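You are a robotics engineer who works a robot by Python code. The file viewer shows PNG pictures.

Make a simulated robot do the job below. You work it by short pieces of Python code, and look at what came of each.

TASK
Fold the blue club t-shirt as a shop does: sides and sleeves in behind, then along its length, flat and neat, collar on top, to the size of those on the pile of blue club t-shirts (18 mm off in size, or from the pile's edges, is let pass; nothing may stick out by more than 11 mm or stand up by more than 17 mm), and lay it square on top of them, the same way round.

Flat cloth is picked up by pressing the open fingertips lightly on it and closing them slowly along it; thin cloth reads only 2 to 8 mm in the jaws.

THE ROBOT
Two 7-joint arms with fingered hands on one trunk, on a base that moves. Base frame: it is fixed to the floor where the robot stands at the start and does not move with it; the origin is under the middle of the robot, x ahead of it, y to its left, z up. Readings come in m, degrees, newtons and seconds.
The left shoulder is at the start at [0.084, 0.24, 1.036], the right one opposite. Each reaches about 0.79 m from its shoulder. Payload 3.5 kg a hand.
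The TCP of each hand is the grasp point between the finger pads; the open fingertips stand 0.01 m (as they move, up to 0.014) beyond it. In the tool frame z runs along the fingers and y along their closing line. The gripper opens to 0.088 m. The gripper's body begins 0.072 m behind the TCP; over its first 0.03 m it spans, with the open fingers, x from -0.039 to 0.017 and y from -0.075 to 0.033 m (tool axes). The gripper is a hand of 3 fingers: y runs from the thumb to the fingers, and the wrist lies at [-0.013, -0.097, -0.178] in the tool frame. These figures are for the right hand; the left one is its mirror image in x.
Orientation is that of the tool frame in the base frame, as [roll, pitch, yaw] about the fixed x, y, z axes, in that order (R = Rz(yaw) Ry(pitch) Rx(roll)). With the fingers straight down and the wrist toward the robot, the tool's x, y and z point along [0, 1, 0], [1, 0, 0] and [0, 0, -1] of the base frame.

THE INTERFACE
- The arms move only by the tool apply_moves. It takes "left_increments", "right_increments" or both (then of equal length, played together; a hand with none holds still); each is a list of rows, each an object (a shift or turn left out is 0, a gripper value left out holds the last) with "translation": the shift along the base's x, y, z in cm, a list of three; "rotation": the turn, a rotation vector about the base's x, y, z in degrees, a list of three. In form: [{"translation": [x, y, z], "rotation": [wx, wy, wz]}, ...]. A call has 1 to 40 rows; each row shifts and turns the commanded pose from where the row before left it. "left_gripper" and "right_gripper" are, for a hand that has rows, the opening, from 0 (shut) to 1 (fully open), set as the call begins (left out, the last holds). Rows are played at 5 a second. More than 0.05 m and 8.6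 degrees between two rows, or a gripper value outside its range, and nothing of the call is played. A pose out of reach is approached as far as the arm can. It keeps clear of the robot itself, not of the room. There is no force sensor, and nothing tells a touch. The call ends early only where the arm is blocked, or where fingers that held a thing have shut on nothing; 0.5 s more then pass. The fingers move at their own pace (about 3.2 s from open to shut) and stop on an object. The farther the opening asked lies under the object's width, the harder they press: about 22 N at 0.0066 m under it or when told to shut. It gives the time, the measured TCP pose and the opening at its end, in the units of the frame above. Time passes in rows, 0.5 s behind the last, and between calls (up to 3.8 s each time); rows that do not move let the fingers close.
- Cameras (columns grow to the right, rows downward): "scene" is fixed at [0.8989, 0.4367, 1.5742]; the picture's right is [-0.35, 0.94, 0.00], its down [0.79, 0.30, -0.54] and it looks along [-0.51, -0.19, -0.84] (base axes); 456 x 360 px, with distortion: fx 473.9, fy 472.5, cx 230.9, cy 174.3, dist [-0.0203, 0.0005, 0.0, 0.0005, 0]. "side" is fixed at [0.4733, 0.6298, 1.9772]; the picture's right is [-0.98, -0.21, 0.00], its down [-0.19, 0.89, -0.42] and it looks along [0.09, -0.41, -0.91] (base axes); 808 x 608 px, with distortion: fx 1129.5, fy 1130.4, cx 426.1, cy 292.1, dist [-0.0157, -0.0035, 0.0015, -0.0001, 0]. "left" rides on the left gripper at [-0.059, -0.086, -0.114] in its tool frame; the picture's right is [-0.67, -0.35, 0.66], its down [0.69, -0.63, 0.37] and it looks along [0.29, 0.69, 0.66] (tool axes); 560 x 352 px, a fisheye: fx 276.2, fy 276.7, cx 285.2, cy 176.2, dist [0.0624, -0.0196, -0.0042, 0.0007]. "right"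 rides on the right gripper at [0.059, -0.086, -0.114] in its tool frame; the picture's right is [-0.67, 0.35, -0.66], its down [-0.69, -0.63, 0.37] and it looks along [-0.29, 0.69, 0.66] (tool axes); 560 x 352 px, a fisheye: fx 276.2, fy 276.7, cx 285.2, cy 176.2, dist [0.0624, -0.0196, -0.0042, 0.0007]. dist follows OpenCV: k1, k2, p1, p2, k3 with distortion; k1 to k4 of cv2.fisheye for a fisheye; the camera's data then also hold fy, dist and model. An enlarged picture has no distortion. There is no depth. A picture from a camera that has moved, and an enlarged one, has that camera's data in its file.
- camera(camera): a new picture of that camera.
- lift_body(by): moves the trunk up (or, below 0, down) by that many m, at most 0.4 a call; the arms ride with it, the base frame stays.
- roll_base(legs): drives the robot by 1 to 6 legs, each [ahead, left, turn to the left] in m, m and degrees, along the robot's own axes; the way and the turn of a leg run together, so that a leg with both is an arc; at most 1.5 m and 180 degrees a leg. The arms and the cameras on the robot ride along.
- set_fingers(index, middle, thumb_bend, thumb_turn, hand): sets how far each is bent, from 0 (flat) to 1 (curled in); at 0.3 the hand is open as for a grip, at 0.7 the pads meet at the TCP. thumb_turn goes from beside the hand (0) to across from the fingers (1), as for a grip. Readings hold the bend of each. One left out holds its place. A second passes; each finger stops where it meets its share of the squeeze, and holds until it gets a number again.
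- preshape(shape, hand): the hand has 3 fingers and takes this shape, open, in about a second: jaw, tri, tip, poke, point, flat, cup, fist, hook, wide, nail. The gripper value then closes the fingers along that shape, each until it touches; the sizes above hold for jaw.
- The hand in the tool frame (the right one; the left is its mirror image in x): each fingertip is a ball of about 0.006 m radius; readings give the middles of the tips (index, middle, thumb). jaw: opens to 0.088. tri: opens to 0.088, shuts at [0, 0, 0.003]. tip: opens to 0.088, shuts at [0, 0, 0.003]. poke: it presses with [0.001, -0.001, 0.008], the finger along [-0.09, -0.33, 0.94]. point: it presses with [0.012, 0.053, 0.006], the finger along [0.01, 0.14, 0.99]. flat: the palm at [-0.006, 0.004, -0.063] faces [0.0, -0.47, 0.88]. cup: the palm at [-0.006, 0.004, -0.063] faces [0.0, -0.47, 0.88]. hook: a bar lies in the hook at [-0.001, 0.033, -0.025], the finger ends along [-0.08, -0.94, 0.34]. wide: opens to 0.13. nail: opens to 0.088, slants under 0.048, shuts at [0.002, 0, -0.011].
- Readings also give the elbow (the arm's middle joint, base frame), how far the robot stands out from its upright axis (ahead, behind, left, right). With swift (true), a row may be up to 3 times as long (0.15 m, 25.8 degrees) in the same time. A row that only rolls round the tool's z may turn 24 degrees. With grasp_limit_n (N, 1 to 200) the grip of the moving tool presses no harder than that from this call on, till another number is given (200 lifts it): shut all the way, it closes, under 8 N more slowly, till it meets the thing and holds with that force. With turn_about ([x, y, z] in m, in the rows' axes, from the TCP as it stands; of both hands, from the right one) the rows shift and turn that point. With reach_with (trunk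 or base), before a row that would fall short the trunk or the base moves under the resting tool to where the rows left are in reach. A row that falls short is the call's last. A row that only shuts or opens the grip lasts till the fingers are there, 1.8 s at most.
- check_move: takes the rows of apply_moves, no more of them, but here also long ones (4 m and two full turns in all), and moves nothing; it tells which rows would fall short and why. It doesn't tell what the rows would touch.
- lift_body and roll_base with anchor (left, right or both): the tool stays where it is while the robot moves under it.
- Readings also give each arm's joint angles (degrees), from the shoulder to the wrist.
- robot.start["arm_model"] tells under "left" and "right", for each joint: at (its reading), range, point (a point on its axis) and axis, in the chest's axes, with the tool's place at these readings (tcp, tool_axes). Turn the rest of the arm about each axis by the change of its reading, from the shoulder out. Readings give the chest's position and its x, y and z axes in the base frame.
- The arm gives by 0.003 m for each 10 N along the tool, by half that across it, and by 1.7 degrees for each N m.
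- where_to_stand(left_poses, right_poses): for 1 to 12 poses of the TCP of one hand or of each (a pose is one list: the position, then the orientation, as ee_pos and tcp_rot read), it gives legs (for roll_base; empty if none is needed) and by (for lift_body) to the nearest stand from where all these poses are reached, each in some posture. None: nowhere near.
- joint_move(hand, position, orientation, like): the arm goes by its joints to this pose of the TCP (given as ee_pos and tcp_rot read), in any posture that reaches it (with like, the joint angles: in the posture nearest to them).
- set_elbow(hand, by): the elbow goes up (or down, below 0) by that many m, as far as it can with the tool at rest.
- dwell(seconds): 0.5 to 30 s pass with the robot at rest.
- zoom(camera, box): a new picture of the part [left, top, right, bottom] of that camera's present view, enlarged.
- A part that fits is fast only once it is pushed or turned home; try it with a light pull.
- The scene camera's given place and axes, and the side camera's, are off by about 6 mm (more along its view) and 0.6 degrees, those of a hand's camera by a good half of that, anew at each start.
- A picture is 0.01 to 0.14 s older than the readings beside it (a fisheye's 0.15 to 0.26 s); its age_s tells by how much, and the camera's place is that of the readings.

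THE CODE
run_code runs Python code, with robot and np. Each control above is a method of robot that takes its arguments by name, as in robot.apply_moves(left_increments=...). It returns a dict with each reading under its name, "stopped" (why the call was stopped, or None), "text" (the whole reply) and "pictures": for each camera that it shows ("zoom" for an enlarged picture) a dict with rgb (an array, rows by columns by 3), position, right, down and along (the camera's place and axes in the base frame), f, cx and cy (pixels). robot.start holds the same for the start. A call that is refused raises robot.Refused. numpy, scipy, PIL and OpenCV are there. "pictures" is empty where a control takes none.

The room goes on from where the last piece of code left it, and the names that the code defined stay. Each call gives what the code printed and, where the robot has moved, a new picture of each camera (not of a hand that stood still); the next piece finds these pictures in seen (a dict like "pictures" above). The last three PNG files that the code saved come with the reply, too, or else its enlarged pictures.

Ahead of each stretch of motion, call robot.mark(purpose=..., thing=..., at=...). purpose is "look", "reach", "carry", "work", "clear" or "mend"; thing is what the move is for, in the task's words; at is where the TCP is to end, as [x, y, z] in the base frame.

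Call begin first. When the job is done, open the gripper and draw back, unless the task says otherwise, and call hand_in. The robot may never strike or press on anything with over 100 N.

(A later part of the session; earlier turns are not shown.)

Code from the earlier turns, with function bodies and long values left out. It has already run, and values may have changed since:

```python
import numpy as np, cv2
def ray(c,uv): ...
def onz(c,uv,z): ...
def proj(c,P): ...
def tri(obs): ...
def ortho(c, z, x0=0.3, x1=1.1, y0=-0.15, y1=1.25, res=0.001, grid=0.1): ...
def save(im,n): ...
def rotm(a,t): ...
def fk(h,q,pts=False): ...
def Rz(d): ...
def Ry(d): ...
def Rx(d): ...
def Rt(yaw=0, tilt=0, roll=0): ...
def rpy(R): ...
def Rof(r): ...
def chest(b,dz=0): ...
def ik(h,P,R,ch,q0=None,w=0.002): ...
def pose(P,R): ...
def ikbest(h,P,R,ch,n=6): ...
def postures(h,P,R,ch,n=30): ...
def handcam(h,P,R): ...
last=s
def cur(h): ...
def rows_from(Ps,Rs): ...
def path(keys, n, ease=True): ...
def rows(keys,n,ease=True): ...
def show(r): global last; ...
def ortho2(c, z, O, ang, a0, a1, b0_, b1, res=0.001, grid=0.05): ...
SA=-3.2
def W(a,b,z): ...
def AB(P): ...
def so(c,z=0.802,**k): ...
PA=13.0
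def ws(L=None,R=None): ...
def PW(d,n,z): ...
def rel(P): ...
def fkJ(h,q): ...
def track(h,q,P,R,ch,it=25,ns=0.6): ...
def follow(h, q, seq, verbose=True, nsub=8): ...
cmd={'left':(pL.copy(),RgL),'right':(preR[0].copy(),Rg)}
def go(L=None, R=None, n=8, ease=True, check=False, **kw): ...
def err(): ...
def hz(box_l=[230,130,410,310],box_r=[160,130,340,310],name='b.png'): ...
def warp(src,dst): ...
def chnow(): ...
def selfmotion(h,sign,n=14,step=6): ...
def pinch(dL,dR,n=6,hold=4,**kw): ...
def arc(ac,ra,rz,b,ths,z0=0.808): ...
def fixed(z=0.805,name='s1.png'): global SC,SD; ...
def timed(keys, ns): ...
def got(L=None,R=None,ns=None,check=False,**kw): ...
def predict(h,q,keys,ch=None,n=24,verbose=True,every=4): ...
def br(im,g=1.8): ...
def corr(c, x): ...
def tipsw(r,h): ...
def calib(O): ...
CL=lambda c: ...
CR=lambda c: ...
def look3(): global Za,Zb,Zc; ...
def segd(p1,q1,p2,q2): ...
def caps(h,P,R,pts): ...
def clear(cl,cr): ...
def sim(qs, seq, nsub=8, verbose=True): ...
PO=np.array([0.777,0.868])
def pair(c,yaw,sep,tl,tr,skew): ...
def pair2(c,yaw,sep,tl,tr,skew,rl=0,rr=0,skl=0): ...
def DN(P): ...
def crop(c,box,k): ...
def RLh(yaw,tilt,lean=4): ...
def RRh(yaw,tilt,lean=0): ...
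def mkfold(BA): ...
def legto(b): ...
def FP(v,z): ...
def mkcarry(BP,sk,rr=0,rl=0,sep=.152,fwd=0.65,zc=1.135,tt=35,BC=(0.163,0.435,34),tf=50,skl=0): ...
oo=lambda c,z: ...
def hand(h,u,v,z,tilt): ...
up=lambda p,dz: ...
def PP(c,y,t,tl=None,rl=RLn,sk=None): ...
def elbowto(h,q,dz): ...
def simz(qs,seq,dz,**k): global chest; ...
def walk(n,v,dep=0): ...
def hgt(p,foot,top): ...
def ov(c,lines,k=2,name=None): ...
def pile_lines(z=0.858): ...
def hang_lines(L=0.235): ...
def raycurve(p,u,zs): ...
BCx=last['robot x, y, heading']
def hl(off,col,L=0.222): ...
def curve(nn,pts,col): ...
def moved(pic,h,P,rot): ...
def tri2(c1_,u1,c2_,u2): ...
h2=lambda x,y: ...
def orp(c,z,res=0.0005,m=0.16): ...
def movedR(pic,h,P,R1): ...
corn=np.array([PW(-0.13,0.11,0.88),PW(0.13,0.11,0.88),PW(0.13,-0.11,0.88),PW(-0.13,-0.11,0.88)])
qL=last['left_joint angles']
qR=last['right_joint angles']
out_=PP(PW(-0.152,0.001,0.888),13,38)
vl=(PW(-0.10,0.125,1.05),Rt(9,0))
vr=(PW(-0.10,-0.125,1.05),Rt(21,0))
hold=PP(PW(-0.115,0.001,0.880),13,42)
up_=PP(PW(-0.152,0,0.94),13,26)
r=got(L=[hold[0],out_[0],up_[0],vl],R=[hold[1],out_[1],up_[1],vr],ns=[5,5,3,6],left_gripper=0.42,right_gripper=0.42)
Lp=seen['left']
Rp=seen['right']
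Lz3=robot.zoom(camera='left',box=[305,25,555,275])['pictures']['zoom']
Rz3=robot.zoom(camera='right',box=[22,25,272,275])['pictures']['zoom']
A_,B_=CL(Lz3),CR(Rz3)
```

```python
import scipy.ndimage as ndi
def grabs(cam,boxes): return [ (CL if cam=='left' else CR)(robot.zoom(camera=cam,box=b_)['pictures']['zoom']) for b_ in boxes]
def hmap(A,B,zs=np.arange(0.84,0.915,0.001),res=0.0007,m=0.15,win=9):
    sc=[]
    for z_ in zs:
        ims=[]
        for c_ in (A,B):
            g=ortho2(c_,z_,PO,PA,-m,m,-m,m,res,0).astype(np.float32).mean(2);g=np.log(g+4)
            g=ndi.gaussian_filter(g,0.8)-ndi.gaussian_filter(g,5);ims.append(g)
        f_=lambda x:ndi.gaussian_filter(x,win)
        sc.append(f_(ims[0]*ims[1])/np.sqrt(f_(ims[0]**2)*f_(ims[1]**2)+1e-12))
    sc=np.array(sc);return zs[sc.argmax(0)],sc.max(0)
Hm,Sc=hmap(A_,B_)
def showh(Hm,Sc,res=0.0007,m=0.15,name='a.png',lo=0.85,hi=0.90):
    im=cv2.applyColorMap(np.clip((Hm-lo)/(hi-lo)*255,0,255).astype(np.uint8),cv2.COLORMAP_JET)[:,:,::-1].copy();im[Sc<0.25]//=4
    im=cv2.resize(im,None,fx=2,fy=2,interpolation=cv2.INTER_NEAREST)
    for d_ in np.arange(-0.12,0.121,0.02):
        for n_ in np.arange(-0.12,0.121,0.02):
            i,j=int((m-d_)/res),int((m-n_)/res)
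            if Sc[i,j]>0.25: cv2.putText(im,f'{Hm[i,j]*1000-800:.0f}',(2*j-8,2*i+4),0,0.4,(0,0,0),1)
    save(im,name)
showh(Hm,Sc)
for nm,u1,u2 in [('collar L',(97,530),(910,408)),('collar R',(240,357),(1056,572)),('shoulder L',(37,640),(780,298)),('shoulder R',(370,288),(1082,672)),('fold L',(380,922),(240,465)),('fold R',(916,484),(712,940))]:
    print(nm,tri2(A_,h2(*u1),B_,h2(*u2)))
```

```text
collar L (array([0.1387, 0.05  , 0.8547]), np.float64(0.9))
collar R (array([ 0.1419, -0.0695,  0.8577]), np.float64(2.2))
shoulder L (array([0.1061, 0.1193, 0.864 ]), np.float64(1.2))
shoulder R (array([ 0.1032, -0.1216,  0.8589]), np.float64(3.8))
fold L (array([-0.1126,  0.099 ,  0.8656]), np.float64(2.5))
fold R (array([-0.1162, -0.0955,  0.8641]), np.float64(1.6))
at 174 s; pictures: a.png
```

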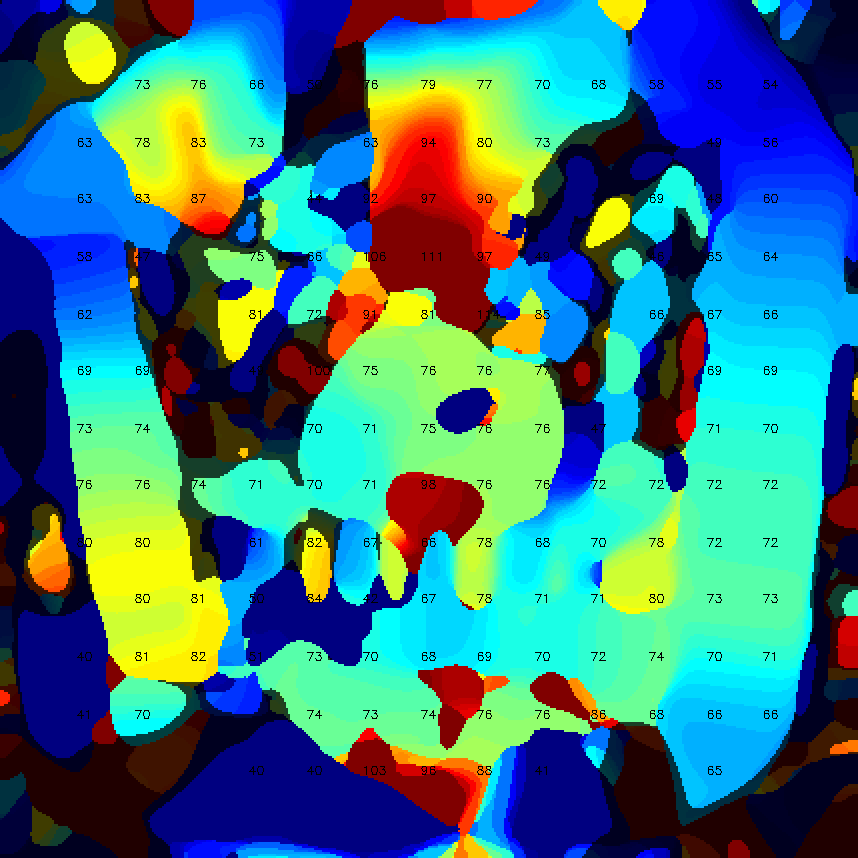

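```python
qL=last['left_joint angles'];qR=last['right_joint angles'];BCx=last['robot x, y, heading']
BT=0.18
def XP(a_,z_,t_,b_=None,sk=8,rl=7): return PP(W(a_,BT if b_ is None else b_,z_),SA,t_,sk=sk,rl=rl)
print(SA,W(-0.303,BT,0.8),W(0.15,BT,0.8))
g_over=PP(PW(-0.116,0.001,0.915),13,18);g_dn=PP(PW(-0.113,0.001,0.867),13,20);g_cl=PP(PW(-0.094,0.001,0.869),13,34)
l1=PP(PW(-0.088,0.001,0.905),13,33);l2=PP(PW(-0.045,0,0.99),13,28);l3=PP(PW(-0.02,-0.02,1.08),15,24)
for bx in (-0.03,-0.06):
    BX=(bx,0.262,SA)
    cc=np.array([BCx[0],BCx[1],0])+0.60*Rz(BCx[2])[:,0]+0.04*Rz(BCx[2])[:,1]+[0,0,1.135];print(DN(cc))
    seq=[('now',cmd['left'],cmd['right'],BCx,0),('over',*g_over,BCx,0),('down',*g_dn,BCx,0),('close',*g_cl,BCx,0),('l2',*l2,BCx,0),('l3',*l3,BCx,0),('carry',*PP(cc,19,20),BCx,0),('roll',None,None,BX,1),
     ('start',*XP(-0.335,1.07,5),BX,0),('touch',*XP(-0.32,1.01,0),BX,0),('mid',*XP(-0.22,0.935,-12),BX,0),('end',*XP(-0.11,0.82,-28),BX,0),('out',*XP(-0.08,0.84,-10),BX,0)]
    rep=sim({'left':qL,'right':qR},seq)
    print(AB(rep[7][3]['left'][0]),AB(rep[7][3]['right'][0]))
```

```text
-3.2 [0.4075 0.2406 0.8   ] [0.8598 0.2153 0.8   ]
[[-0.122  -0.1007  1.135 ]]
now       gap 99 l [120, 70, -85, 75, 122, -76, 36] e0 m42 el[0.27, 0.96, 1.17] zmin1.17 | r [116, 33, -59, 77, 105, -122, 112] e0 m42 el[0.64, 0.41, 1.13] zmin1.13
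over      gap 36 l [100, 80, -86, 106, 67, -38, 70] e0 m38 el[0.22, 0.99, 1.1] zmin1.10 | r [101, 28, -69, 95, 68, -108, 119] e0 m44 el[0.65, 0.41, 1.04] zmin1.04
down      gap 36 l [91, 77, -83, 106, 51, -35, 79] e0 m38 el[0.23, 1.0, 1.07] zmin1.07 | r [97, 27, -74, 94, 59, -104, 121] e0 m49 el[0.65, 0.41, 1.01] zmin1.01
close     gap 37 l [74, 74, -67, 106, 20, -35, 98] e0 m37 el[0.22, 1.0, 1.02] zmin1.02 | r [95, 27, -79, 96, 42, -103, 128] e0 m44 el[0.65, 0.41, 1.0] zmin1.00
l2        gap 38 l [107, 73, -85, 93, 66, -33, 68] e0 m38 el[0.26, 0.98, 1.12] zmin1.03 | r [107, 31, -70, 86, 59, -96, 109] e0 m46 el[0.65, 0.41, 1.08] zmin1.01
l3        gap 37 l [120, 65, -86, 80, 92, -46, 54] e0 m50 el[0.3, 0.95, 1.16] zmin1.12 | r [115, 34, -63, 75, 72, -92, 91] e0 m55 el[0.64, 0.4, 1.12] zmin1.08
carry     gap 37 l [136, 71, -88, 103, 97, -68, 84] e0 m34 el[0.25, 0.94, 1.22] zmin1.17 | r [119, 52, -58, 101, 95, -108, 101] e0 m43 el[0.65, 0.31, 1.16] zmin1.13
roll      gap 37 l [136, 71, -88, 103, 97, -68, 84] e0 m34 el[0.3, 0.65, 1.22] zmin1.22 | r [119, 52, -58, 101, 95, -108, 101] e0 m43 el[0.33, -0.09, 1.16] zmin1.16
start     gap 19 l [154, 73, -92, 136, 119, -87, 123] e0 m8 el[0.25, 0.65, 1.27] zmin1.22 | r [129, 67, -62, 134, 128, -115, 128] e0 m10 el[0.28, -0.14, 1.21] zmin1.17
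touch     gap 18 l [145, 71, -95, 137, 110, -82, 123] e0 m7 el[0.28, 0.64, 1.24] zmin1.24 | r [120, 65, -65, 135, 120, -111, 127] e0 m9 el[0.3, -0.14, 1.17] zmin1.17
mid       gap 15 l [127, 62, -97, 113, 109, -73, 100] e0 m9 el[0.34, 0.62, 1.18] zmin1.18 | r [103, 56, -65, 111, 111, -106, 104] e0 m11 el[0.33, -0.13, 1.09] zmin1.09
end       gap 9 l [108, 40, -94, 66, 125, -76, 65] e0 m35 el[0.4, 0.54, 1.08] zmin1.08 | r [95, 35, -66, 63, 109, -102, 72] e0 m37 el[0.37, -0.04, 1.02] zmin1.02
out       gap 10 l [111, 46, -98, 78, 102, -60, 77] e0 m42 el[0.39, 0.56, 1.1] zmin1.08 | r [93, 40, -64, 76, 90, -90, 75] e0 m58 el[0.36, -0.07, 1.02] zmin1.02
[[-0.1306  0.2942  1.135 ]] [[-0.1515  0.1396  1.135 ]]
[[-0.122  -0.1007  1.135 ]]
now       gap 99 l [120, 70, -85, 75, 122, -76, 36] e0 m42 el[0.27, 0.96, 1.17] zmin1.17 | r [116, 33, -59, 77, 105, -122, 112] e0 m42 el[0.64, 0.41, 1.13] zmin1.13
over      gap 36 l [100, 80, -86, 106, 67, -38, 70] e0 m38 el[0.22, 0.99, 1.1] zmin1.10 | r [101, 28, -69, 95, 68, -108, 119] e0 m44 el[0.65, 0.41, 1.04] zmin1.04
down      gap 36 l [91, 77, -83, 106, 51, -35, 79] e0 m38 el[0.23, 1.0, 1.07] zmin1.07 | r [97, 27, -74, 94, 59, -104, 121] e0 m49 el[0.65, 0.41, 1.01] zmin1.01
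close     gap 37 l [74, 74, -67, 106, 20, -35, 98] e0 m37 el[0.22, 1.0, 1.02] zmin1.02 | r [95, 27, -79, 96, 42, -103, 128] e0 m44 el[0.65, 0.41, 1.0] zmin1.00
l2        gap 38 l [107, 73, -85, 93, 66, -33, 68] e0 m38 el[0.26, 0.98, 1.12] zmin1.03 | r [107, 31, -70, 86, 59, -96, 109] e0 m46 el[0.65, 0.41, 1.08] zmin1.01
l3        gap 37 l [120, 65, -86, 80, 92, -46, 54] e0 m50 el[0.3, 0.95, 1.16] zmin1.12 | r [115, 34, -63, 75, 72, -92, 91] e0 m55 el[0.64, 0.4, 1.12] zmin1.08
carry     gap 37 l [136, 71, -88, 103, 97, -68, 84] e0 m34 el[0.25, 0.94, 1.22] zmin1.17 | r [119, 52, -58, 101, 95, -108, 101] e0 m43 el[0.65, 0.31, 1.16] zmin1.13
roll      gap 37 l [136, 71, -88, 103, 97, -68, 84] e0 m34 el[0.27, 0.65, 1.22] zmin1.22 | r [119, 52, -58, 101, 95, -108, 101] e0 m43 el[0.3, -0.09, 1.16] zmin1.16
start     gap 19 l [150, 72, -93, 132, 116, -86, 118] e0 m12 el[0.23, 0.65, 1.26] zmin1.22 | r [125, 66, -62, 129, 124, -114, 123] e0 m15 el[0.26, -0.14, 1.19] zmin1.17
touch     gap 18 l [142, 70, -95, 132, 108, -81, 118] e0 m12 el[0.26, 0.64, 1.23] zmin1.23 | r [116, 63, -64, 130, 117, -111, 122] e0 m14 el[0.28, -0.14, 1.16] zmin1.16
mid       gap 15 l [125, 60, -97, 106, 110, -72, 94] e0 m14 el[0.32, 0.61, 1.18] zmin1.18 | r [103, 53, -65, 104, 109, -106, 99] e0 m17 el[0.31, -0.12, 1.09] zmin1.09
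end       gap 9 l [107, 34, -92, 52, 128, -80, 58] e0 m36 el[0.37, 0.51, 1.07] zmin1.07 | r [97, 28, -64, 48, 107, -101, 63] e0 m45 el[0.35, -0.01, 1.02] zmin1.02
out       gap 10 l [110, 41, -97, 67, 107, -60, 68] e0 m38 el[0.37, 0.54, 1.09] zmin1.07 | r [95, 36, -64, 65, 90, -86, 67] e0 m49 el[0.34, -0.05, 1.02] zmin1.02
[[-0.1606  0.2925  1.135 ]] [[-0.1815  0.138   1.135 ]]
at 174 s; pictures: none, as the robot has not moved
```

```python
robot.mark(purpose='mend',thing='fold of the blue club t-shirt, whose sides spread on the way',at=PW(-0.113,0,0.867).tolist())
r=got(L=[g_over[0],g_dn[0]],R=[g_over[1],g_dn[1]],ns=[7,5])
print(DN(tipsw(r,'left')),DN(tipsw(r,'right')))
i1=robot.zoom(camera='left',box=[420,0,560,140])['pictures']['zoom'];i2=robot.zoom(camera='right',box=[30,0,170,140])['pictures']['zoom'];save(np.hstack([br(i1['rgb']),br(i2['rgb'])]),'c.png')
Lq,Rq=hz([230,150,410,330],[160,150,340,330],'b.png');save(br(np.hstack([Lq['rgb'],Rq['rgb']])),'b.png')
```

```text
t 176.7 stopped None
left [0.6482, 0.9191, 0.8662] [160.3, 6.8, 99.5] w 0.0374 bend [0.53, 0.53, 0.54, 1.0] q [92.4, 78.3, -84.3, 106.0, 52.1, -33.5, 77.6] el [0.224, 0.991, 1.08]
right [0.6851, 0.769, 0.8669] [160.1, -0.1, 117.8] w 0.0357 bend [0.54, 0.54, 0.55, 1.0] q [97.1, 25.7, -73.3, 92.9, 58.6, -103.7, 121.0] el [0.641, 0.41, 1.012]
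base [0.1627, 0.4371, 26.7] chest [0.214, 0.4626, 1.0426] trunk [-0.128, 0.327]
  left ab [-0.1006  0.8708  0.8662] meas-cmd mm [-0.9 -0.5 -0.8] rot [ 0.1  0.7 -0.6] tips z [0.8725 0.8696 0.8563]
  right ab [-0.0553  0.723   0.8669] meas-cmd mm [ 0.9  1.4 -0.1] rot [ 0.   0.1 -0.2] tips z [0.8721 0.8718 0.8548]
[[-0.0893  0.0731  0.8725]
 [-0.0895  0.0878  0.8696]
 [-0.1373  0.0779  0.8563]] [[-0.0905 -0.0648  0.8721]
 [-0.0867 -0.0789  0.8718]
 [-0.1349 -0.0813  0.8548]]
at 179 s; pictures: scene, right, left, side, c.png, b.png
```

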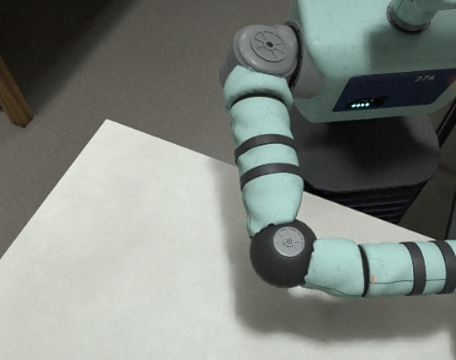

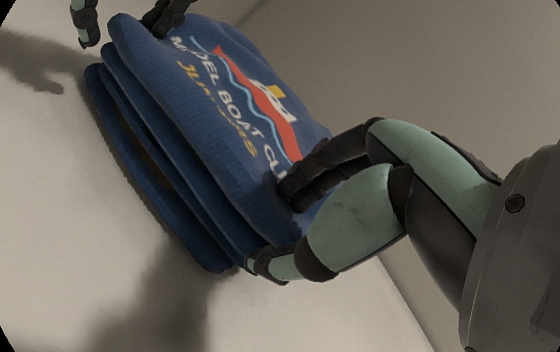

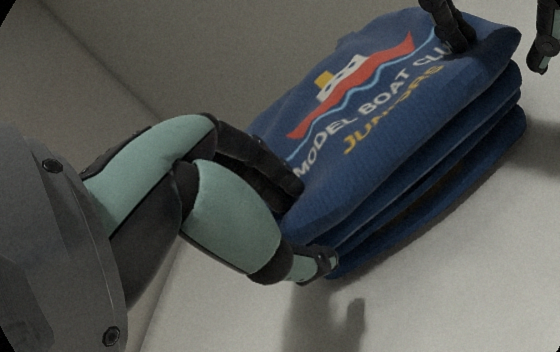

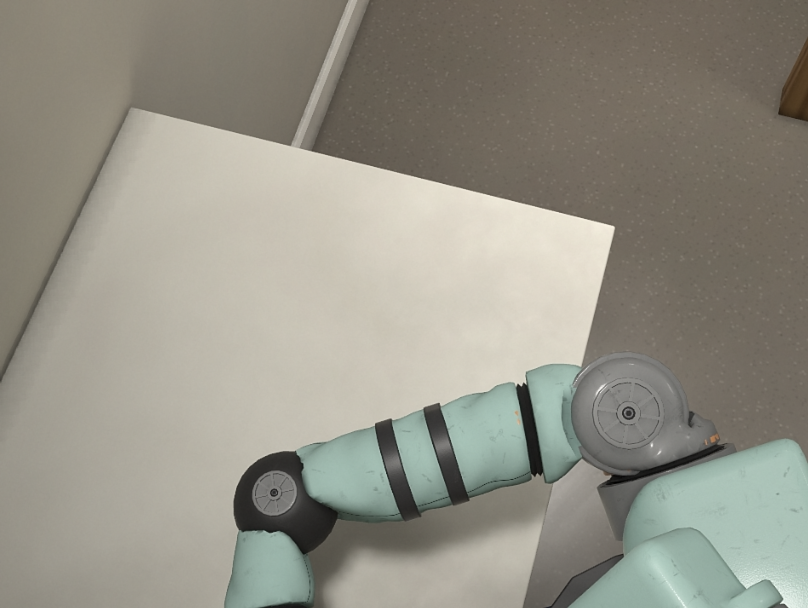

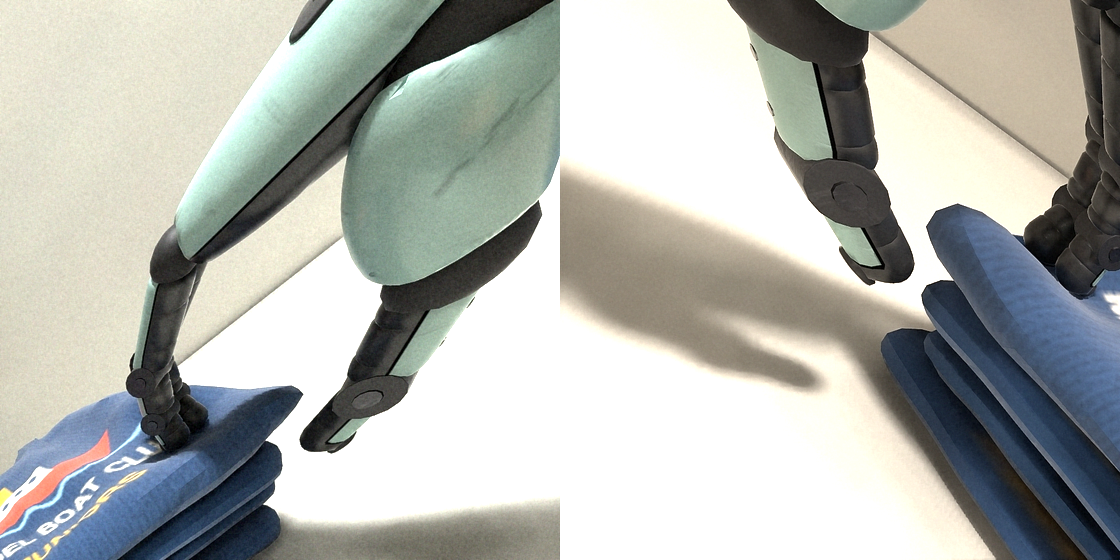

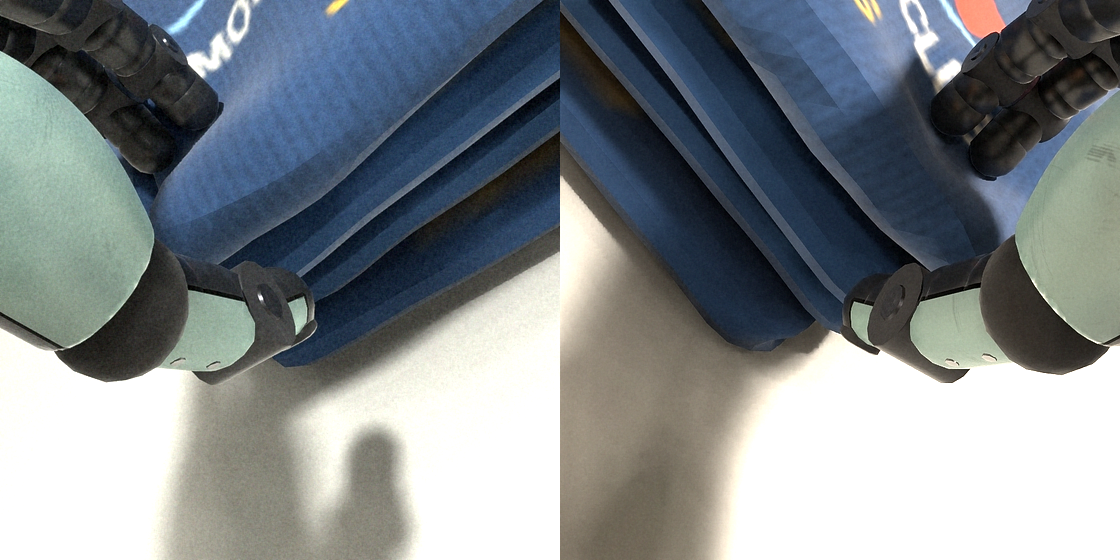

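```python
g_cl=PP(PW(-0.094,0.001,0.868),13,34);l1=PP(PW(-0.088,0.001,0.902),13,33)
r=got(L=[g_cl[0],g_cl[0],l1[0]],R=[g_cl[1],g_cl[1],l1[1]],ns=[6,3,4],left_gripper=0.0,right_gripper=0.0,grasp_limit_n=16)
if r['stopped']:
    for h in cmd: cmd[h]=cur(h)
print(r['left_fingertips'],r['right_fingertips'])
i1=robot.zoom(camera='left',box=[420,0,560,140])['pictures']['zoom'];i2=robot.zoom(camera='right',box=[30,0,170,140])['pictures']['zoom'];save(np.hstack([br(i1['rgb']),br(i2['rgb'])]),'c.png')
Lq,Rq=hz([230,150,410,330],[160,150,340,330],'b.png');save(br(np.hstack([Lq['rgb'],Rq['rgb']])),'b.png')
```

```text
t 183.1 stopped None
left [0.6724, 0.9251, 0.9009] [146.7, 6.7, 99.8] w 0.0 bend [0.7, 0.7, 0.7, 1.0] q [82.6, 77.1, -71.6, 106.9, 28.7, -34.6, 93.5] el [0.218, 0.994, 1.052]
right [0.7099, 0.7752, 0.9018] [147.2, -0.3, 118.0] w 0.0 bend [0.7, 0.7, 0.69, 1.0] q [98.3, 27.3, -75.5, 94.4, 46.5, -102.8, 123.8] el [0.645, 0.405, 1.0191]
base [0.1627, 0.4371, 26.7] chest [0.2141, 0.4625, 1.0417] trunk [-0.128, 0.327]
  left ab [-0.0767  0.8782  0.9009] meas-cmd mm [-1.1 -0.1 -1.1] rot [ 0.3  0.1 -0.2] tips z [0.8999 0.8979 0.892 ]
  right ab [-0.0309  0.7306  0.9018] meas-cmd mm [ 1.3  2.  -0.2] rot [0.2 0.3 0. ] tips z [0.8997 0.8989 0.8932]
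[[-0.0068, 0.003, 0.0041], [0.0085, 0.0034, 0.0046], [0.0003, -0.0097, 0.0043]] [[0.0067, 0.0029, 0.0044], [-0.0098, 0.0033, 0.0055], [-0.0001, -0.0113, 0.0029]]
at 183 s; pictures: scene, right, left, side, c.png, b.png
```

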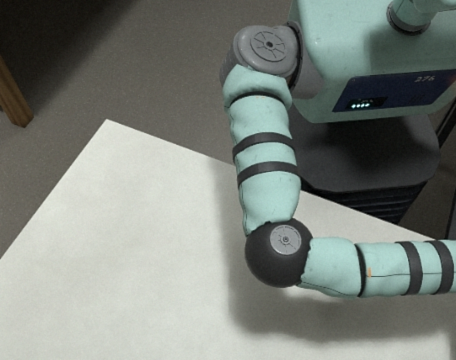

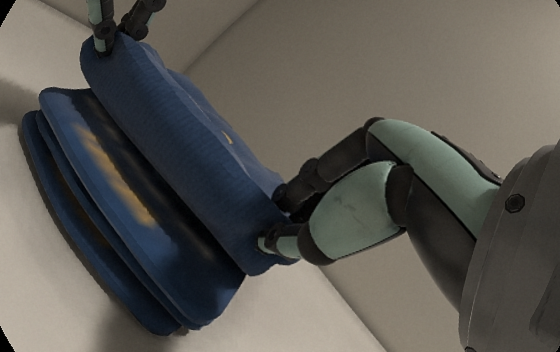

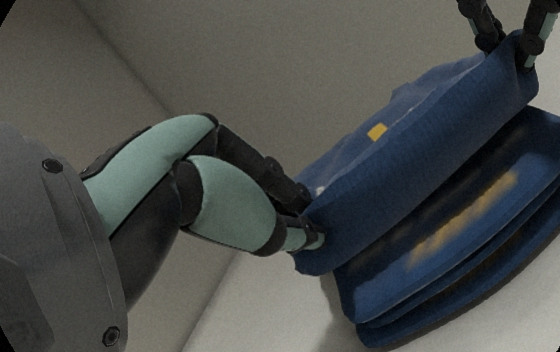

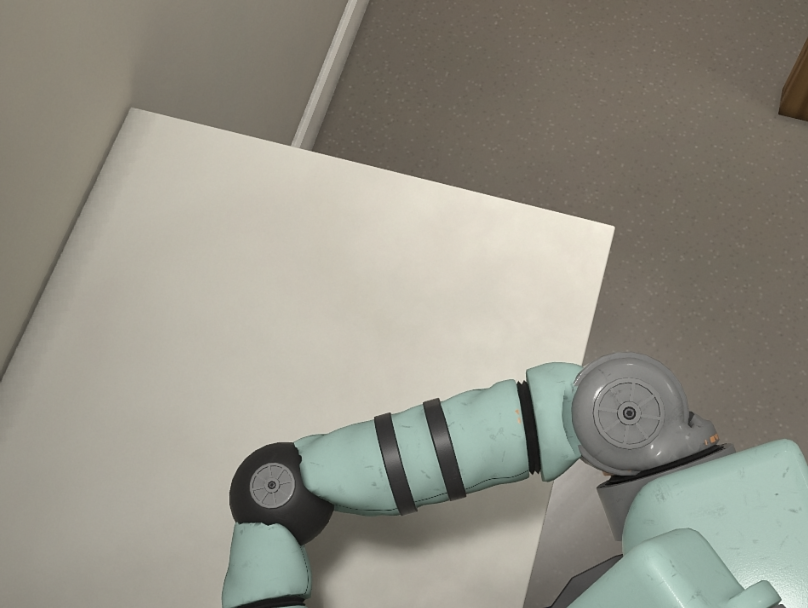

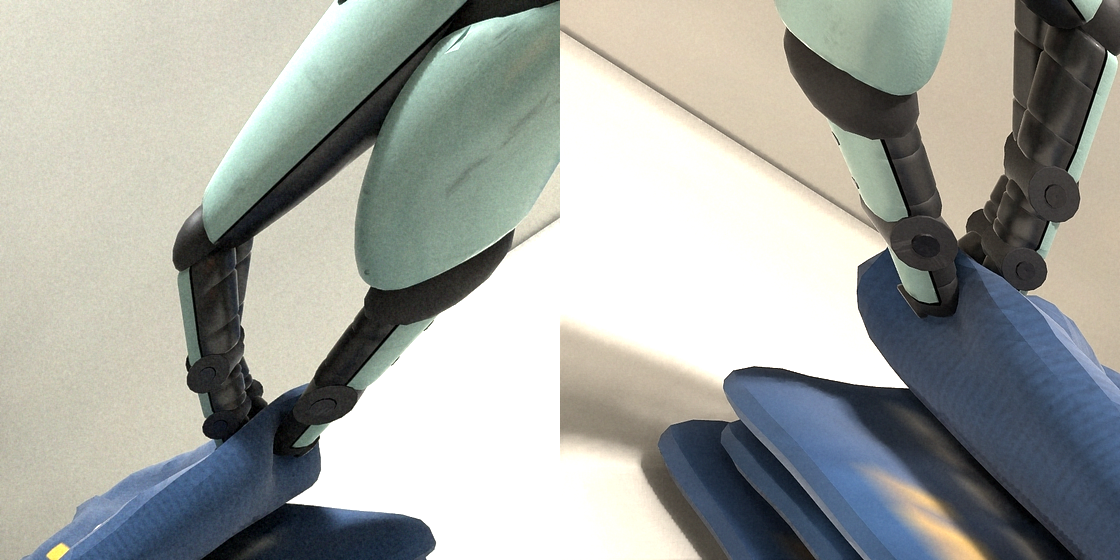

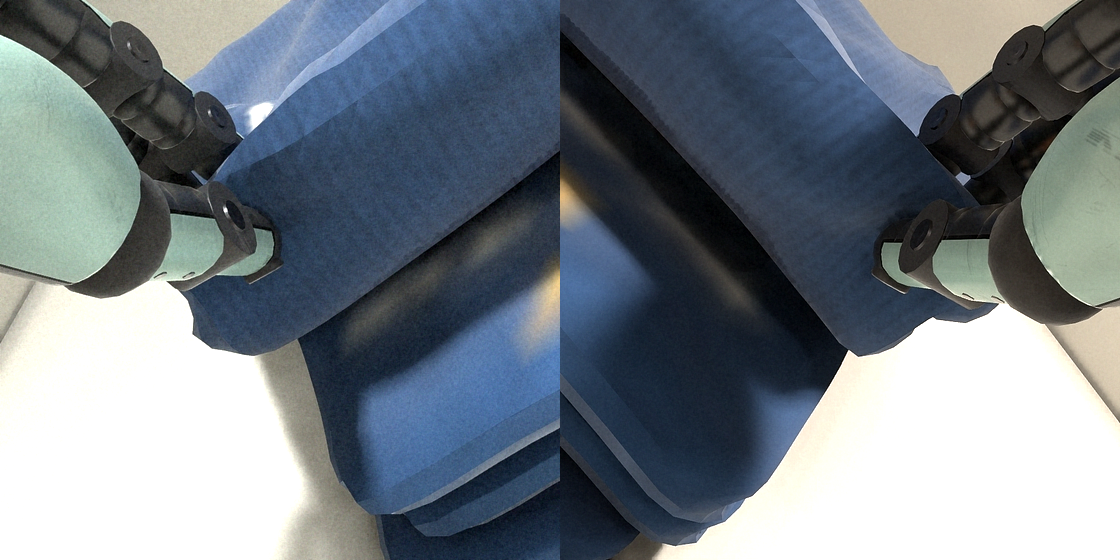

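```python
BX=(-0.05,0.262,SA)
l2=PP(PW(-0.045,0,0.99),13,28);l3=PP(PW(-0.025,-0.015,1.085),14,24)
cc=np.array([BCx[0],BCx[1],0])+0.60*Rz(BCx[2])[:,0]+0.03*Rz(BCx[2])[:,1]+[0,0,1.135];l4=PP(cc,21,18)
robot.mark(purpose='mend',thing='blue club t-shirt, back to the table to narrow its shoulders',at=W(-0.11,BT,0.82).tolist())
r=go(L=[l2[0],l3[0],l4[0]],R=[l2[1],l3[1],l4[1]],n=16)
held=lambda p:int(((p['rgb'][...,2].astype(int)-p['rgb'][...,0])>12).sum())
pl,pr=r['pictures'].get('left'),r['pictures'].get('right')
print([held(p) for p in (pl,pr) if p is not None])
```

```text
t 187.1 stopped None
left [0.6572, 0.8048, 1.1345] [161.7, 6.8, 107.3] w 0.0 bend [0.7, 0.7, 0.7, 1.0] q [139.0, 70.0, -90.6, 102.4, 100.0, -70.5, 85.0] el [0.256, 0.926, 1.227]
right [0.715, 0.6622, 1.1353] [161.9, -0.4, 125.7] w 0.0 bend [0.7, 0.7, 0.69, 1.0] q [118.1, 51.7, -55.6, 98.8, 96.6, -107.2, 96.4] el [0.653, 0.306, 1.16]
base [0.1627, 0.4371, 26.7] chest [0.2149, 0.4616, 1.0406] trunk [-0.128, 0.327]
  left ab [-0.0852  0.7572  1.1345] meas-cmd mm [-0.1 -1.5 -0.5] rot [ 0.2  0.1 -0.7] tips z [1.1324 1.1302 1.1274]
  right ab [-0.0195  0.6181  1.1353] meas-cmd mm [1.8 1.5 0.3] rot [ 0.4  0.2 -0.3] tips z [1.1317 1.131  1.129 ]
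[]
at 187 s; pictures: scene, right, left, side
```

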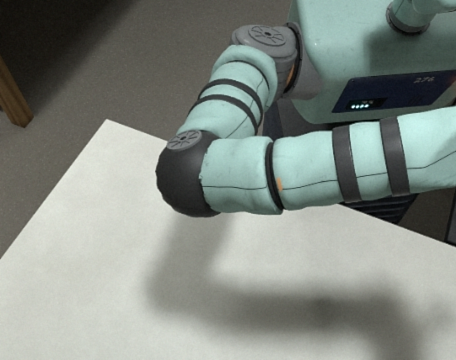

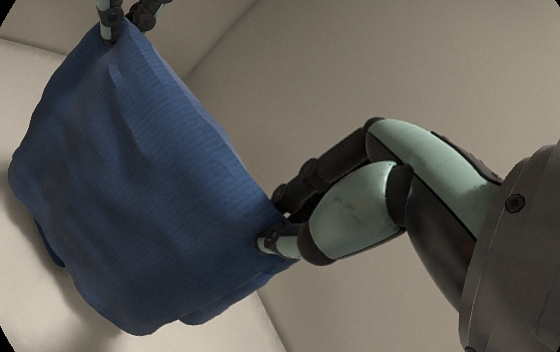

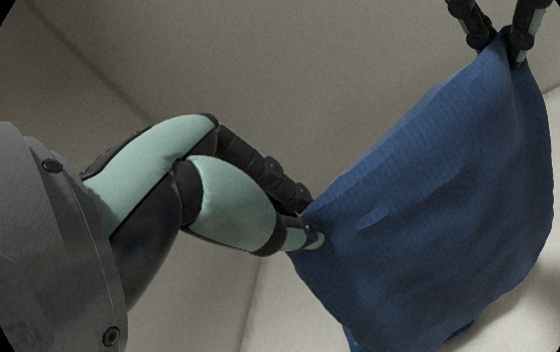

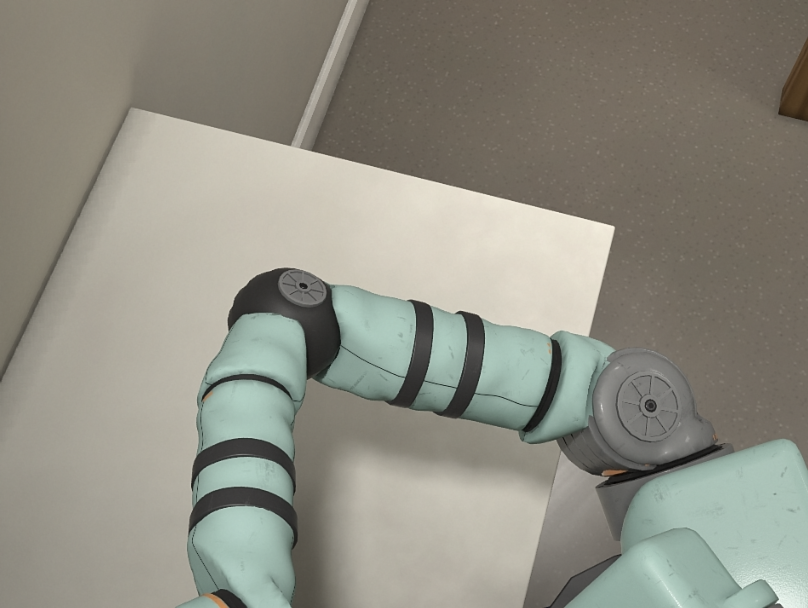

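```python
r=robot.roll_base(legs=[legto(BX)]);show(r)
for h in cmd: cmd[h]=cur(h)
print(AB(cmd['left'][0]),AB(cmd['right'][0]))
a1=robot.zoom(camera='scene',box=[150,120,390,360])['pictures']['zoom'];save(br(a1['rgb'],1.5),'a.png')
b1=robot.zoom(camera='side',box=[330,220,630,520])['pictures']['zoom'];save(br(b1['rgb'],1.5),'b.png')
```

```text
t 191.8 stopped None
left [0.5587, 0.3371, 1.1343] [161.8, 6.8, 77.7] w 0.0 bend [0.7, 0.7, 0.7, 1.0] q [138.9, 70.0, -90.6, 102.2, 100.2, -70.5, 84.7] el [0.27, 0.641, 1.227]
right [0.5375, 0.184, 1.1345] [162.0, -0.4, 96.0] w 0.0 bend [0.7, 0.7, 0.69, 1.0] q [118.0, 51.7, -55.6, 98.8, 96.7, -107.2, 96.4] el [0.306, -0.095, 1.16]
base [-0.0579, 0.2609, -3.4] chest [0.0037, 0.2583, 1.0406] trunk [-0.127, 0.328]
[[-0.1574  0.2848  1.1343]] [[-0.1701  0.1307  1.1345]]
at 193 s; pictures: scene, right, left, side, a.png, b.png
```

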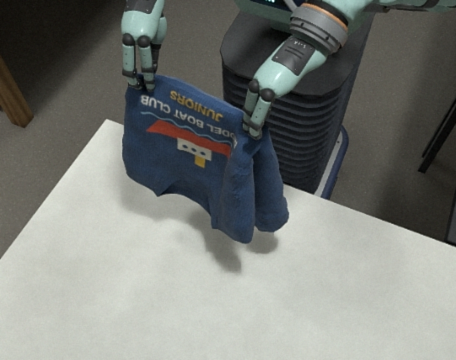

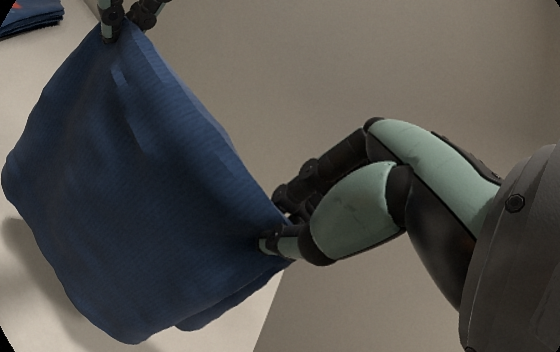

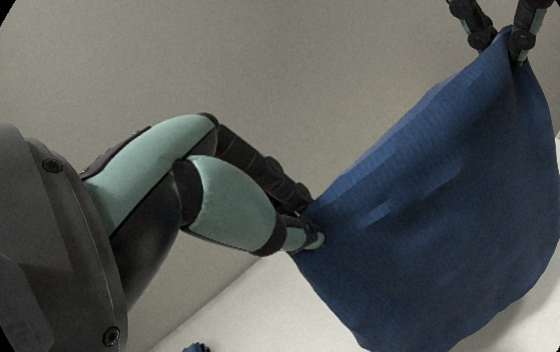

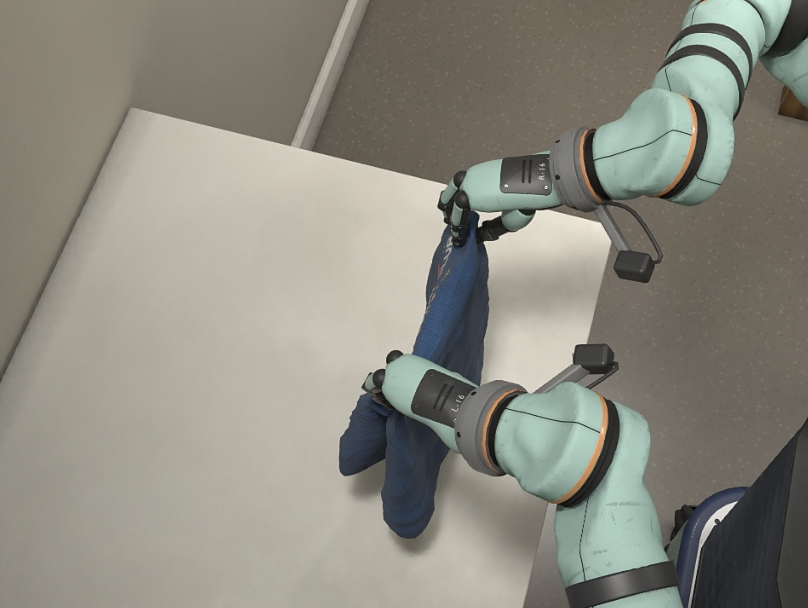

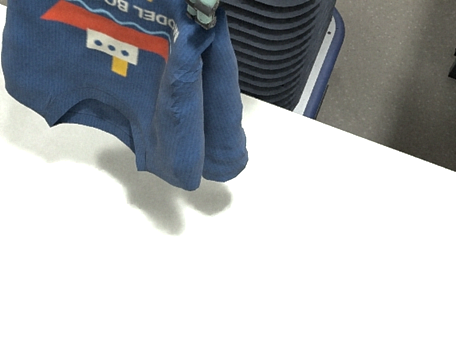

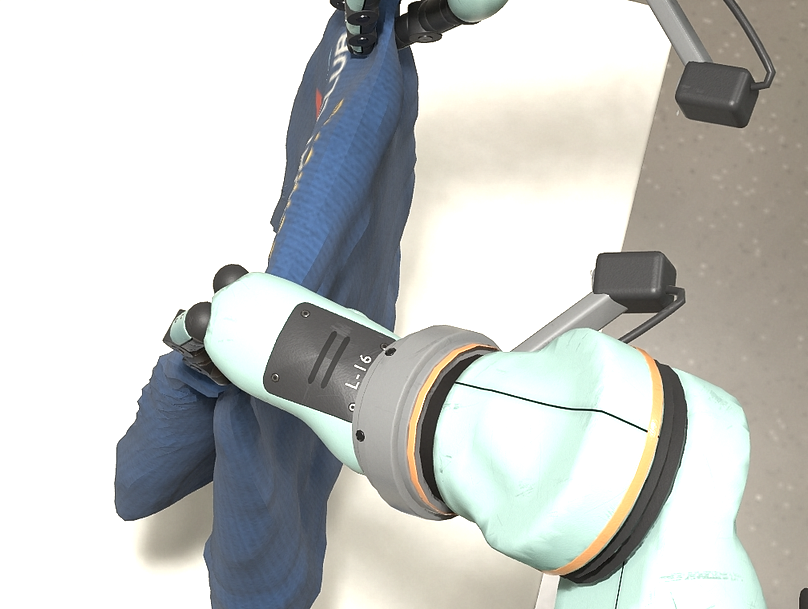

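```python
BT=0.20;BXn=last['robot x, y, heading']
def XP(a_,z_,t_,b_=None,sk=15,rl=7): return PP(W(a_,BT if b_ is None else b_,z_),SA,t_,sk=sk,rl=rl)
ks=[(-0.27,1.115,7),(-0.352,1.075,-2),(-0.352,1.025,-4),(-0.30,1.003,-7),(-0.24,0.965,-12),(-0.17,0.90,-20),(-0.128,0.85,-26),(-0.106,0.821,-30)];ns=[4,5,3,3,3,4,3,3]
K=[XP(*k_) for k_ in ks]
qL=last['left_joint angles'];qR=last['right_joint angles']
rep=sim({'left':qL,'right':qR},[('now',cmd['left'],cmd['right'],BXn,False)]+[(str(k_[0]),*K_,BXn,False) for k_,K_ in zip(ks,K)])
ck=robot.check_move(left_increments=timed([cmd['left']]+[k_[0] for k_ in K],ns),right_increments=timed([cmd['right']]+[k_[1] for k_ in K],ns));print(ck['text'])
if 'every row is in reach' in ck['text'] and all(i[h]['e']<6 and i[h]['m']>6 for _,i,_,_ in rep for h in i):
    r=got(L=[k_[0] for k_ in K],R=[k_[1] for k_ in K],ns=ns);fixed(0.812)
```

```text
now       gap 35 l [138, 69, -91, 101, 100, -70, 85] e0 m32 el[0.27, 0.64, 1.23] zmin1.23 | r [117, 52, -56, 98, 96, -106, 95] e0 m46 el[0.31, -0.09, 1.16] zmin1.16
-0.27     gap 33 l [149, 73, -94, 118, 116, -84, 103] e0 m21 el[0.24, 0.65, 1.25] zmin1.23 | r [121, 59, -56, 112, 118, -112, 103] e0 m32 el[0.28, -0.12, 1.18] zmin1.16
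-0.352    gap 29 l [153, 77, -95, 131, 127, -86, 110] e0 m13 el[0.22, 0.67, 1.25] zmin1.25 | r [126, 62, -60, 125, 131, -113, 116] e0 m19 el[0.27, -0.13, 1.2] zmin1.18
-0.352    gap 28 l [148, 76, -97, 136, 118, -81, 114] e0 m8 el[0.23, 0.67, 1.24] zmin1.24 | r [120, 61, -62, 129, 124, -110, 118] e0 m15 el[0.28, -0.13, 1.17] zmin1.17
-0.3      gap 27 l [140, 73, -98, 126, 115, -78, 105] e0 m9 el[0.26, 0.65, 1.22] zmin1.22 | r [113, 58, -62, 120, 119, -109, 108] e0 m16 el[0.3, -0.12, 1.14] zmin1.14
-0.24     gap 24 l [131, 66, -98, 112, 115, -74, 93] e0 m20 el[0.3, 0.63, 1.2] zmin1.20 | r [106, 52, -63, 105, 114, -108, 96] e0 m26 el[0.32, -0.11, 1.1] zmin1.10
-0.17     gap 19 l [119, 55, -98, 89, 120, -72, 76] e0 m35 el[0.34, 0.59, 1.15] zmin1.15 | r [100, 41, -63, 82, 111, -105, 79] e0 m41 el[0.34, -0.07, 1.06] zmin1.06
-0.128    gap 15 l [111, 44, -96, 67, 127, -76, 63] e0 m37 el[0.37, 0.55, 1.1] zmin1.10 | r [98, 31, -63, 58, 109, -104, 65] e0 m54 el[0.35, -0.02, 1.03] zmin1.03
-0.106    gap 12 l [107, 36, -94, 50, 133, -81, 54] e0 m31 el[0.38, 0.51, 1.07] zmin1.07 | r [100, 21, -63, 36, 108, -102, 52] e0 m34 el[0.35, 0.03, 1.02] zmin1.02
every row is in reach
left fingertips at the last pose, as now bent (base frame): [[0.609, 0.32, 0.817], [0.61, 0.335, 0.815], [0.599, 0.329, 0.823]]
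right fingertips at the last pose, as now bent (base frame): [[0.599, 0.178, 0.817], [0.603, 0.162, 0.815], [0.589, 0.169, 0.824]]
t 200.7 stopped None
left [0.6098, 0.3271, 0.8214] [-150.3, 7.0, 83.8] w 0.0 bend [0.7, 0.7, 0.7, 1.0] q [106.6, 37.6, -91.4, 53.0, 130.2, -82.5, 56.7] el [0.376, 0.521, 1.069]
right [0.6008, 0.1721, 0.821] [-150.0, 0.0, 101.8] w 0.0 bend [0.71, 0.7, 0.7, 1.0] q [99.6, 22.3, -62.8, 40.3, 108.2, -103.3, 55.0] el [0.351, 0.023, 1.022]
base [-0.0578, 0.261, -3.4] chest [0.0047, 0.2583, 1.0402] trunk [-0.127, 0.328]
  left ab [-0.1059  0.2776  0.8214] meas-cmd mm [ 0.1 -0.4  0.4] rot [-0.   0.1  0. ] tips z [0.8172 0.8147 0.8226]
  right ab [-0.1062  0.1224  0.821 ] meas-cmd mm [-0.2  0.4  0. ] rot [-0.  0. -0.] tips z [0.818  0.8161 0.8242]
at 201 s; pictures: scene, right, left, side, s1.png
```

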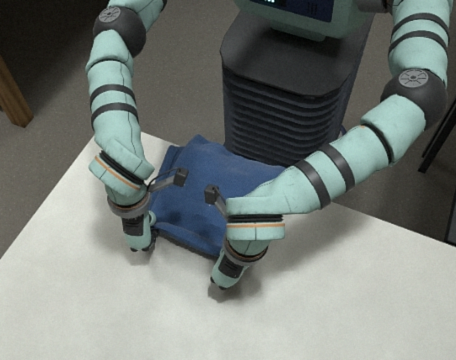

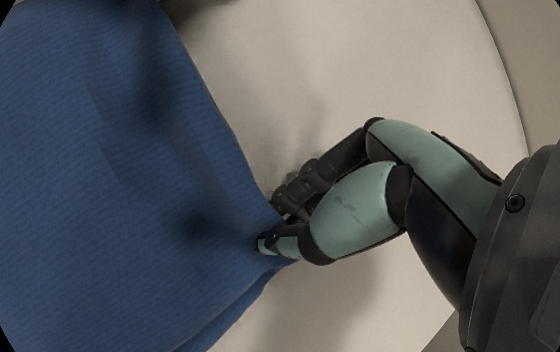

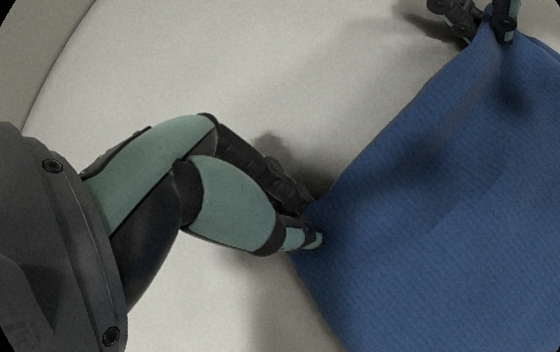

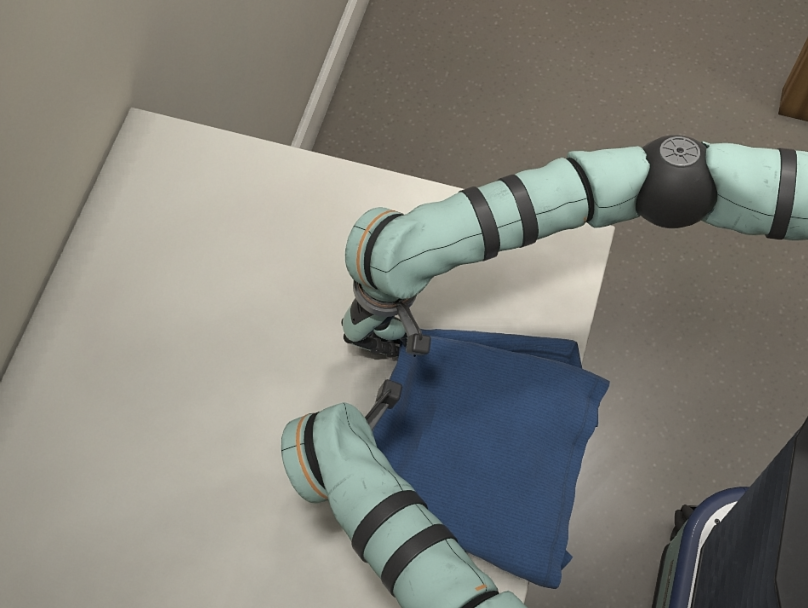

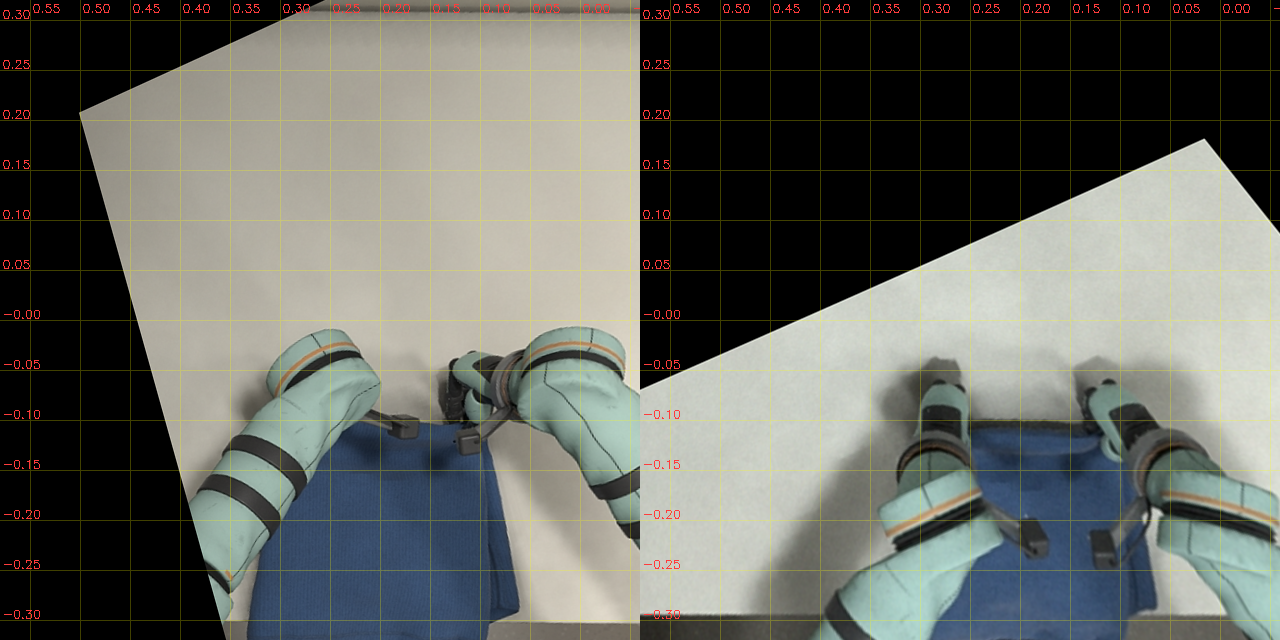

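```python
p0=robot.start['pictures']['scene'];im=cv2.resize(br(p0['rgb'],1.6),None,fx=2,fy=2,interpolation=cv2.INTER_CUBIC).copy()
for x_ in np.arange(-0.42,0.11,0.02):
    for y_ in (0.0,0.52):
        u_=proj(p0,np.array([x_,y_,0.0]))[0]*2;cv2.circle(im,(int(u_[0]),int(u_[1])),2,(255,0,0),-1)
for y_ in np.arange(0,0.53,0.02):
    u_=proj(p0,np.array([-0.42,y_,0.0]))[0]*2;cv2.circle(im,(int(u_[0]),int(u_[1])),2,(255,0,0),-1)
save(im,'a.png')
def XH(h,a_,b_,z_,t_,yaw=0,lean=0):
    # lean>0: wrist outward
    return (W(a_,b_,z_),Rz(SA)@Rx(-lean if h=='left' else lean)@Rt(yaw,t_))
def X2(a_,z_,t_,bl=0.30,br_=0.12,yl=0,yr=0,ll=0): return XH('left',a_,bl,z_,t_,yl,ll),XH('right',a_,br_,z_,t_,yr,ll)
qL=last['left_joint angles'];qR=last['right_joint angles'];BXn=last['robot x, y, heading']
B1=(-0.135,0.268,SA);B2=(0.095,0.255,SA)
seq=[('now',cmd['left'],cmd['right'],BXn,0),('out',*XP(-0.075,0.83,-20),BXn,0),('up',*XP(-0.085,0.90,-10),BXn,0),('back',*X2(-0.29,0.91,14),BXn,0),('roll',None,None,B1,1),
 ('down',*X2(-0.335,0.812,35),B1,0),('close',*X2(-0.312,0.815,35),B1,0),('lift',*X2(-0.21,1.0,8),B1,0),('roll',None,None,B2,1),('end',*X2(0.135,0.825,-10),B2,0),('sweep',*X2(0.175,0.83,5),B2,0)]
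rep=sim({'left':qL,'right':qR},seq)
```

```text
now       gap 12 l [106, 36, -91, 50, 131, -83, 55] e0 m33 el[0.38, 0.52, 1.06] zmin1.06 | r [100, 21, -63, 36, 108, -102, 52] e0 m34 el[0.35, 0.03, 1.02] zmin1.02
out       gap 13 l [107, 37, -92, 52, 121, -72, 55] e0 m35 el[0.38, 0.52, 1.07] zmin1.06 | r [99, 24, -63, 41, 100, -91, 49] e0 m35 el[0.35, 0.02, 1.02] zmin1.02
up        gap 20 l [115, 48, -94, 72, 112, -67, 68] e0 m44 el[0.36, 0.56, 1.12] zmin1.08 | r [101, 35, -62, 64, 97, -91, 62] e0 m43 el[0.35, -0.04, 1.05] zmin1.03
back      gap 10 l [129, 66, -107, 143, 74, -92, 143] e0 m1 el[0.3, 0.64, 1.19] zmin1.14 | r [106, 52, -78, 136, 88, -121, 148] e0 m8 el[0.32, -0.11, 1.09] zmin1.05
roll      gap 10 l [129, 66, -107, 143, 74, -92, 143] e0 m1 el[0.22, 0.64, 1.19] zmin1.19 | r [106, 52, -78, 136, 88, -121, 148] e0 m8 el[0.24, -0.1, 1.09] zmin1.09
down      gap 10 l [106, 50, -117, 136, 43, -121, 171] e3 m1 el[0.28, 0.6, 1.07] zmin1.07 | r [91, 43, -97, 130, 47, -130, 161] e0 m8 el[0.25, -0.09, 1.0] zmin1.00
close     gap 10 l [108, 51, -118, 132, 40, -113, 168] e0 m1 el[0.28, 0.6, 1.09] zmin1.07 | r [94, 44, -98, 127, 45, -123, 157] e0 m12 el[0.25, -0.08, 1.01] zmin1.00
lift      gap 10 l [139, 59, -112, 100, 95, -64, 94] e0 m11 el[0.22, 0.6, 1.23] zmin1.12 | r [120, 51, -82, 95, 93, -89, 102] e0 m18 el[0.23, -0.08, 1.16] zmin1.04
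roll      gap 10 l [139, 59, -112, 100, 95, -64, 94] e0 m31 el[0.45, 0.59, 1.23] zmin1.23 | r [120, 51, -82, 95, 93, -89, 102] e0 m49 el[0.46, -0.09, 1.16] zmin1.16
end       gap 10 l [109, 28, -102, 36, 119, -64, 50] e0 m34 el[0.53, 0.47, 1.06] zmin1.06 | r [105, 15, -77, 20, 100, -73, 50] e0 m18 el[0.5, 0.06, 1.03] zmin1.03
sweep     gap 10 l [110, 29, -109, 41, 103, -45, 58] e0 m35 el[0.53, 0.48, 1.07] zmin1.06 | r [104, 20, -84, 29, 86, -57, 58] e0 m20 el[0.5, 0.04, 1.03] zmin1.03
at 201 s; pictures: a.png
```

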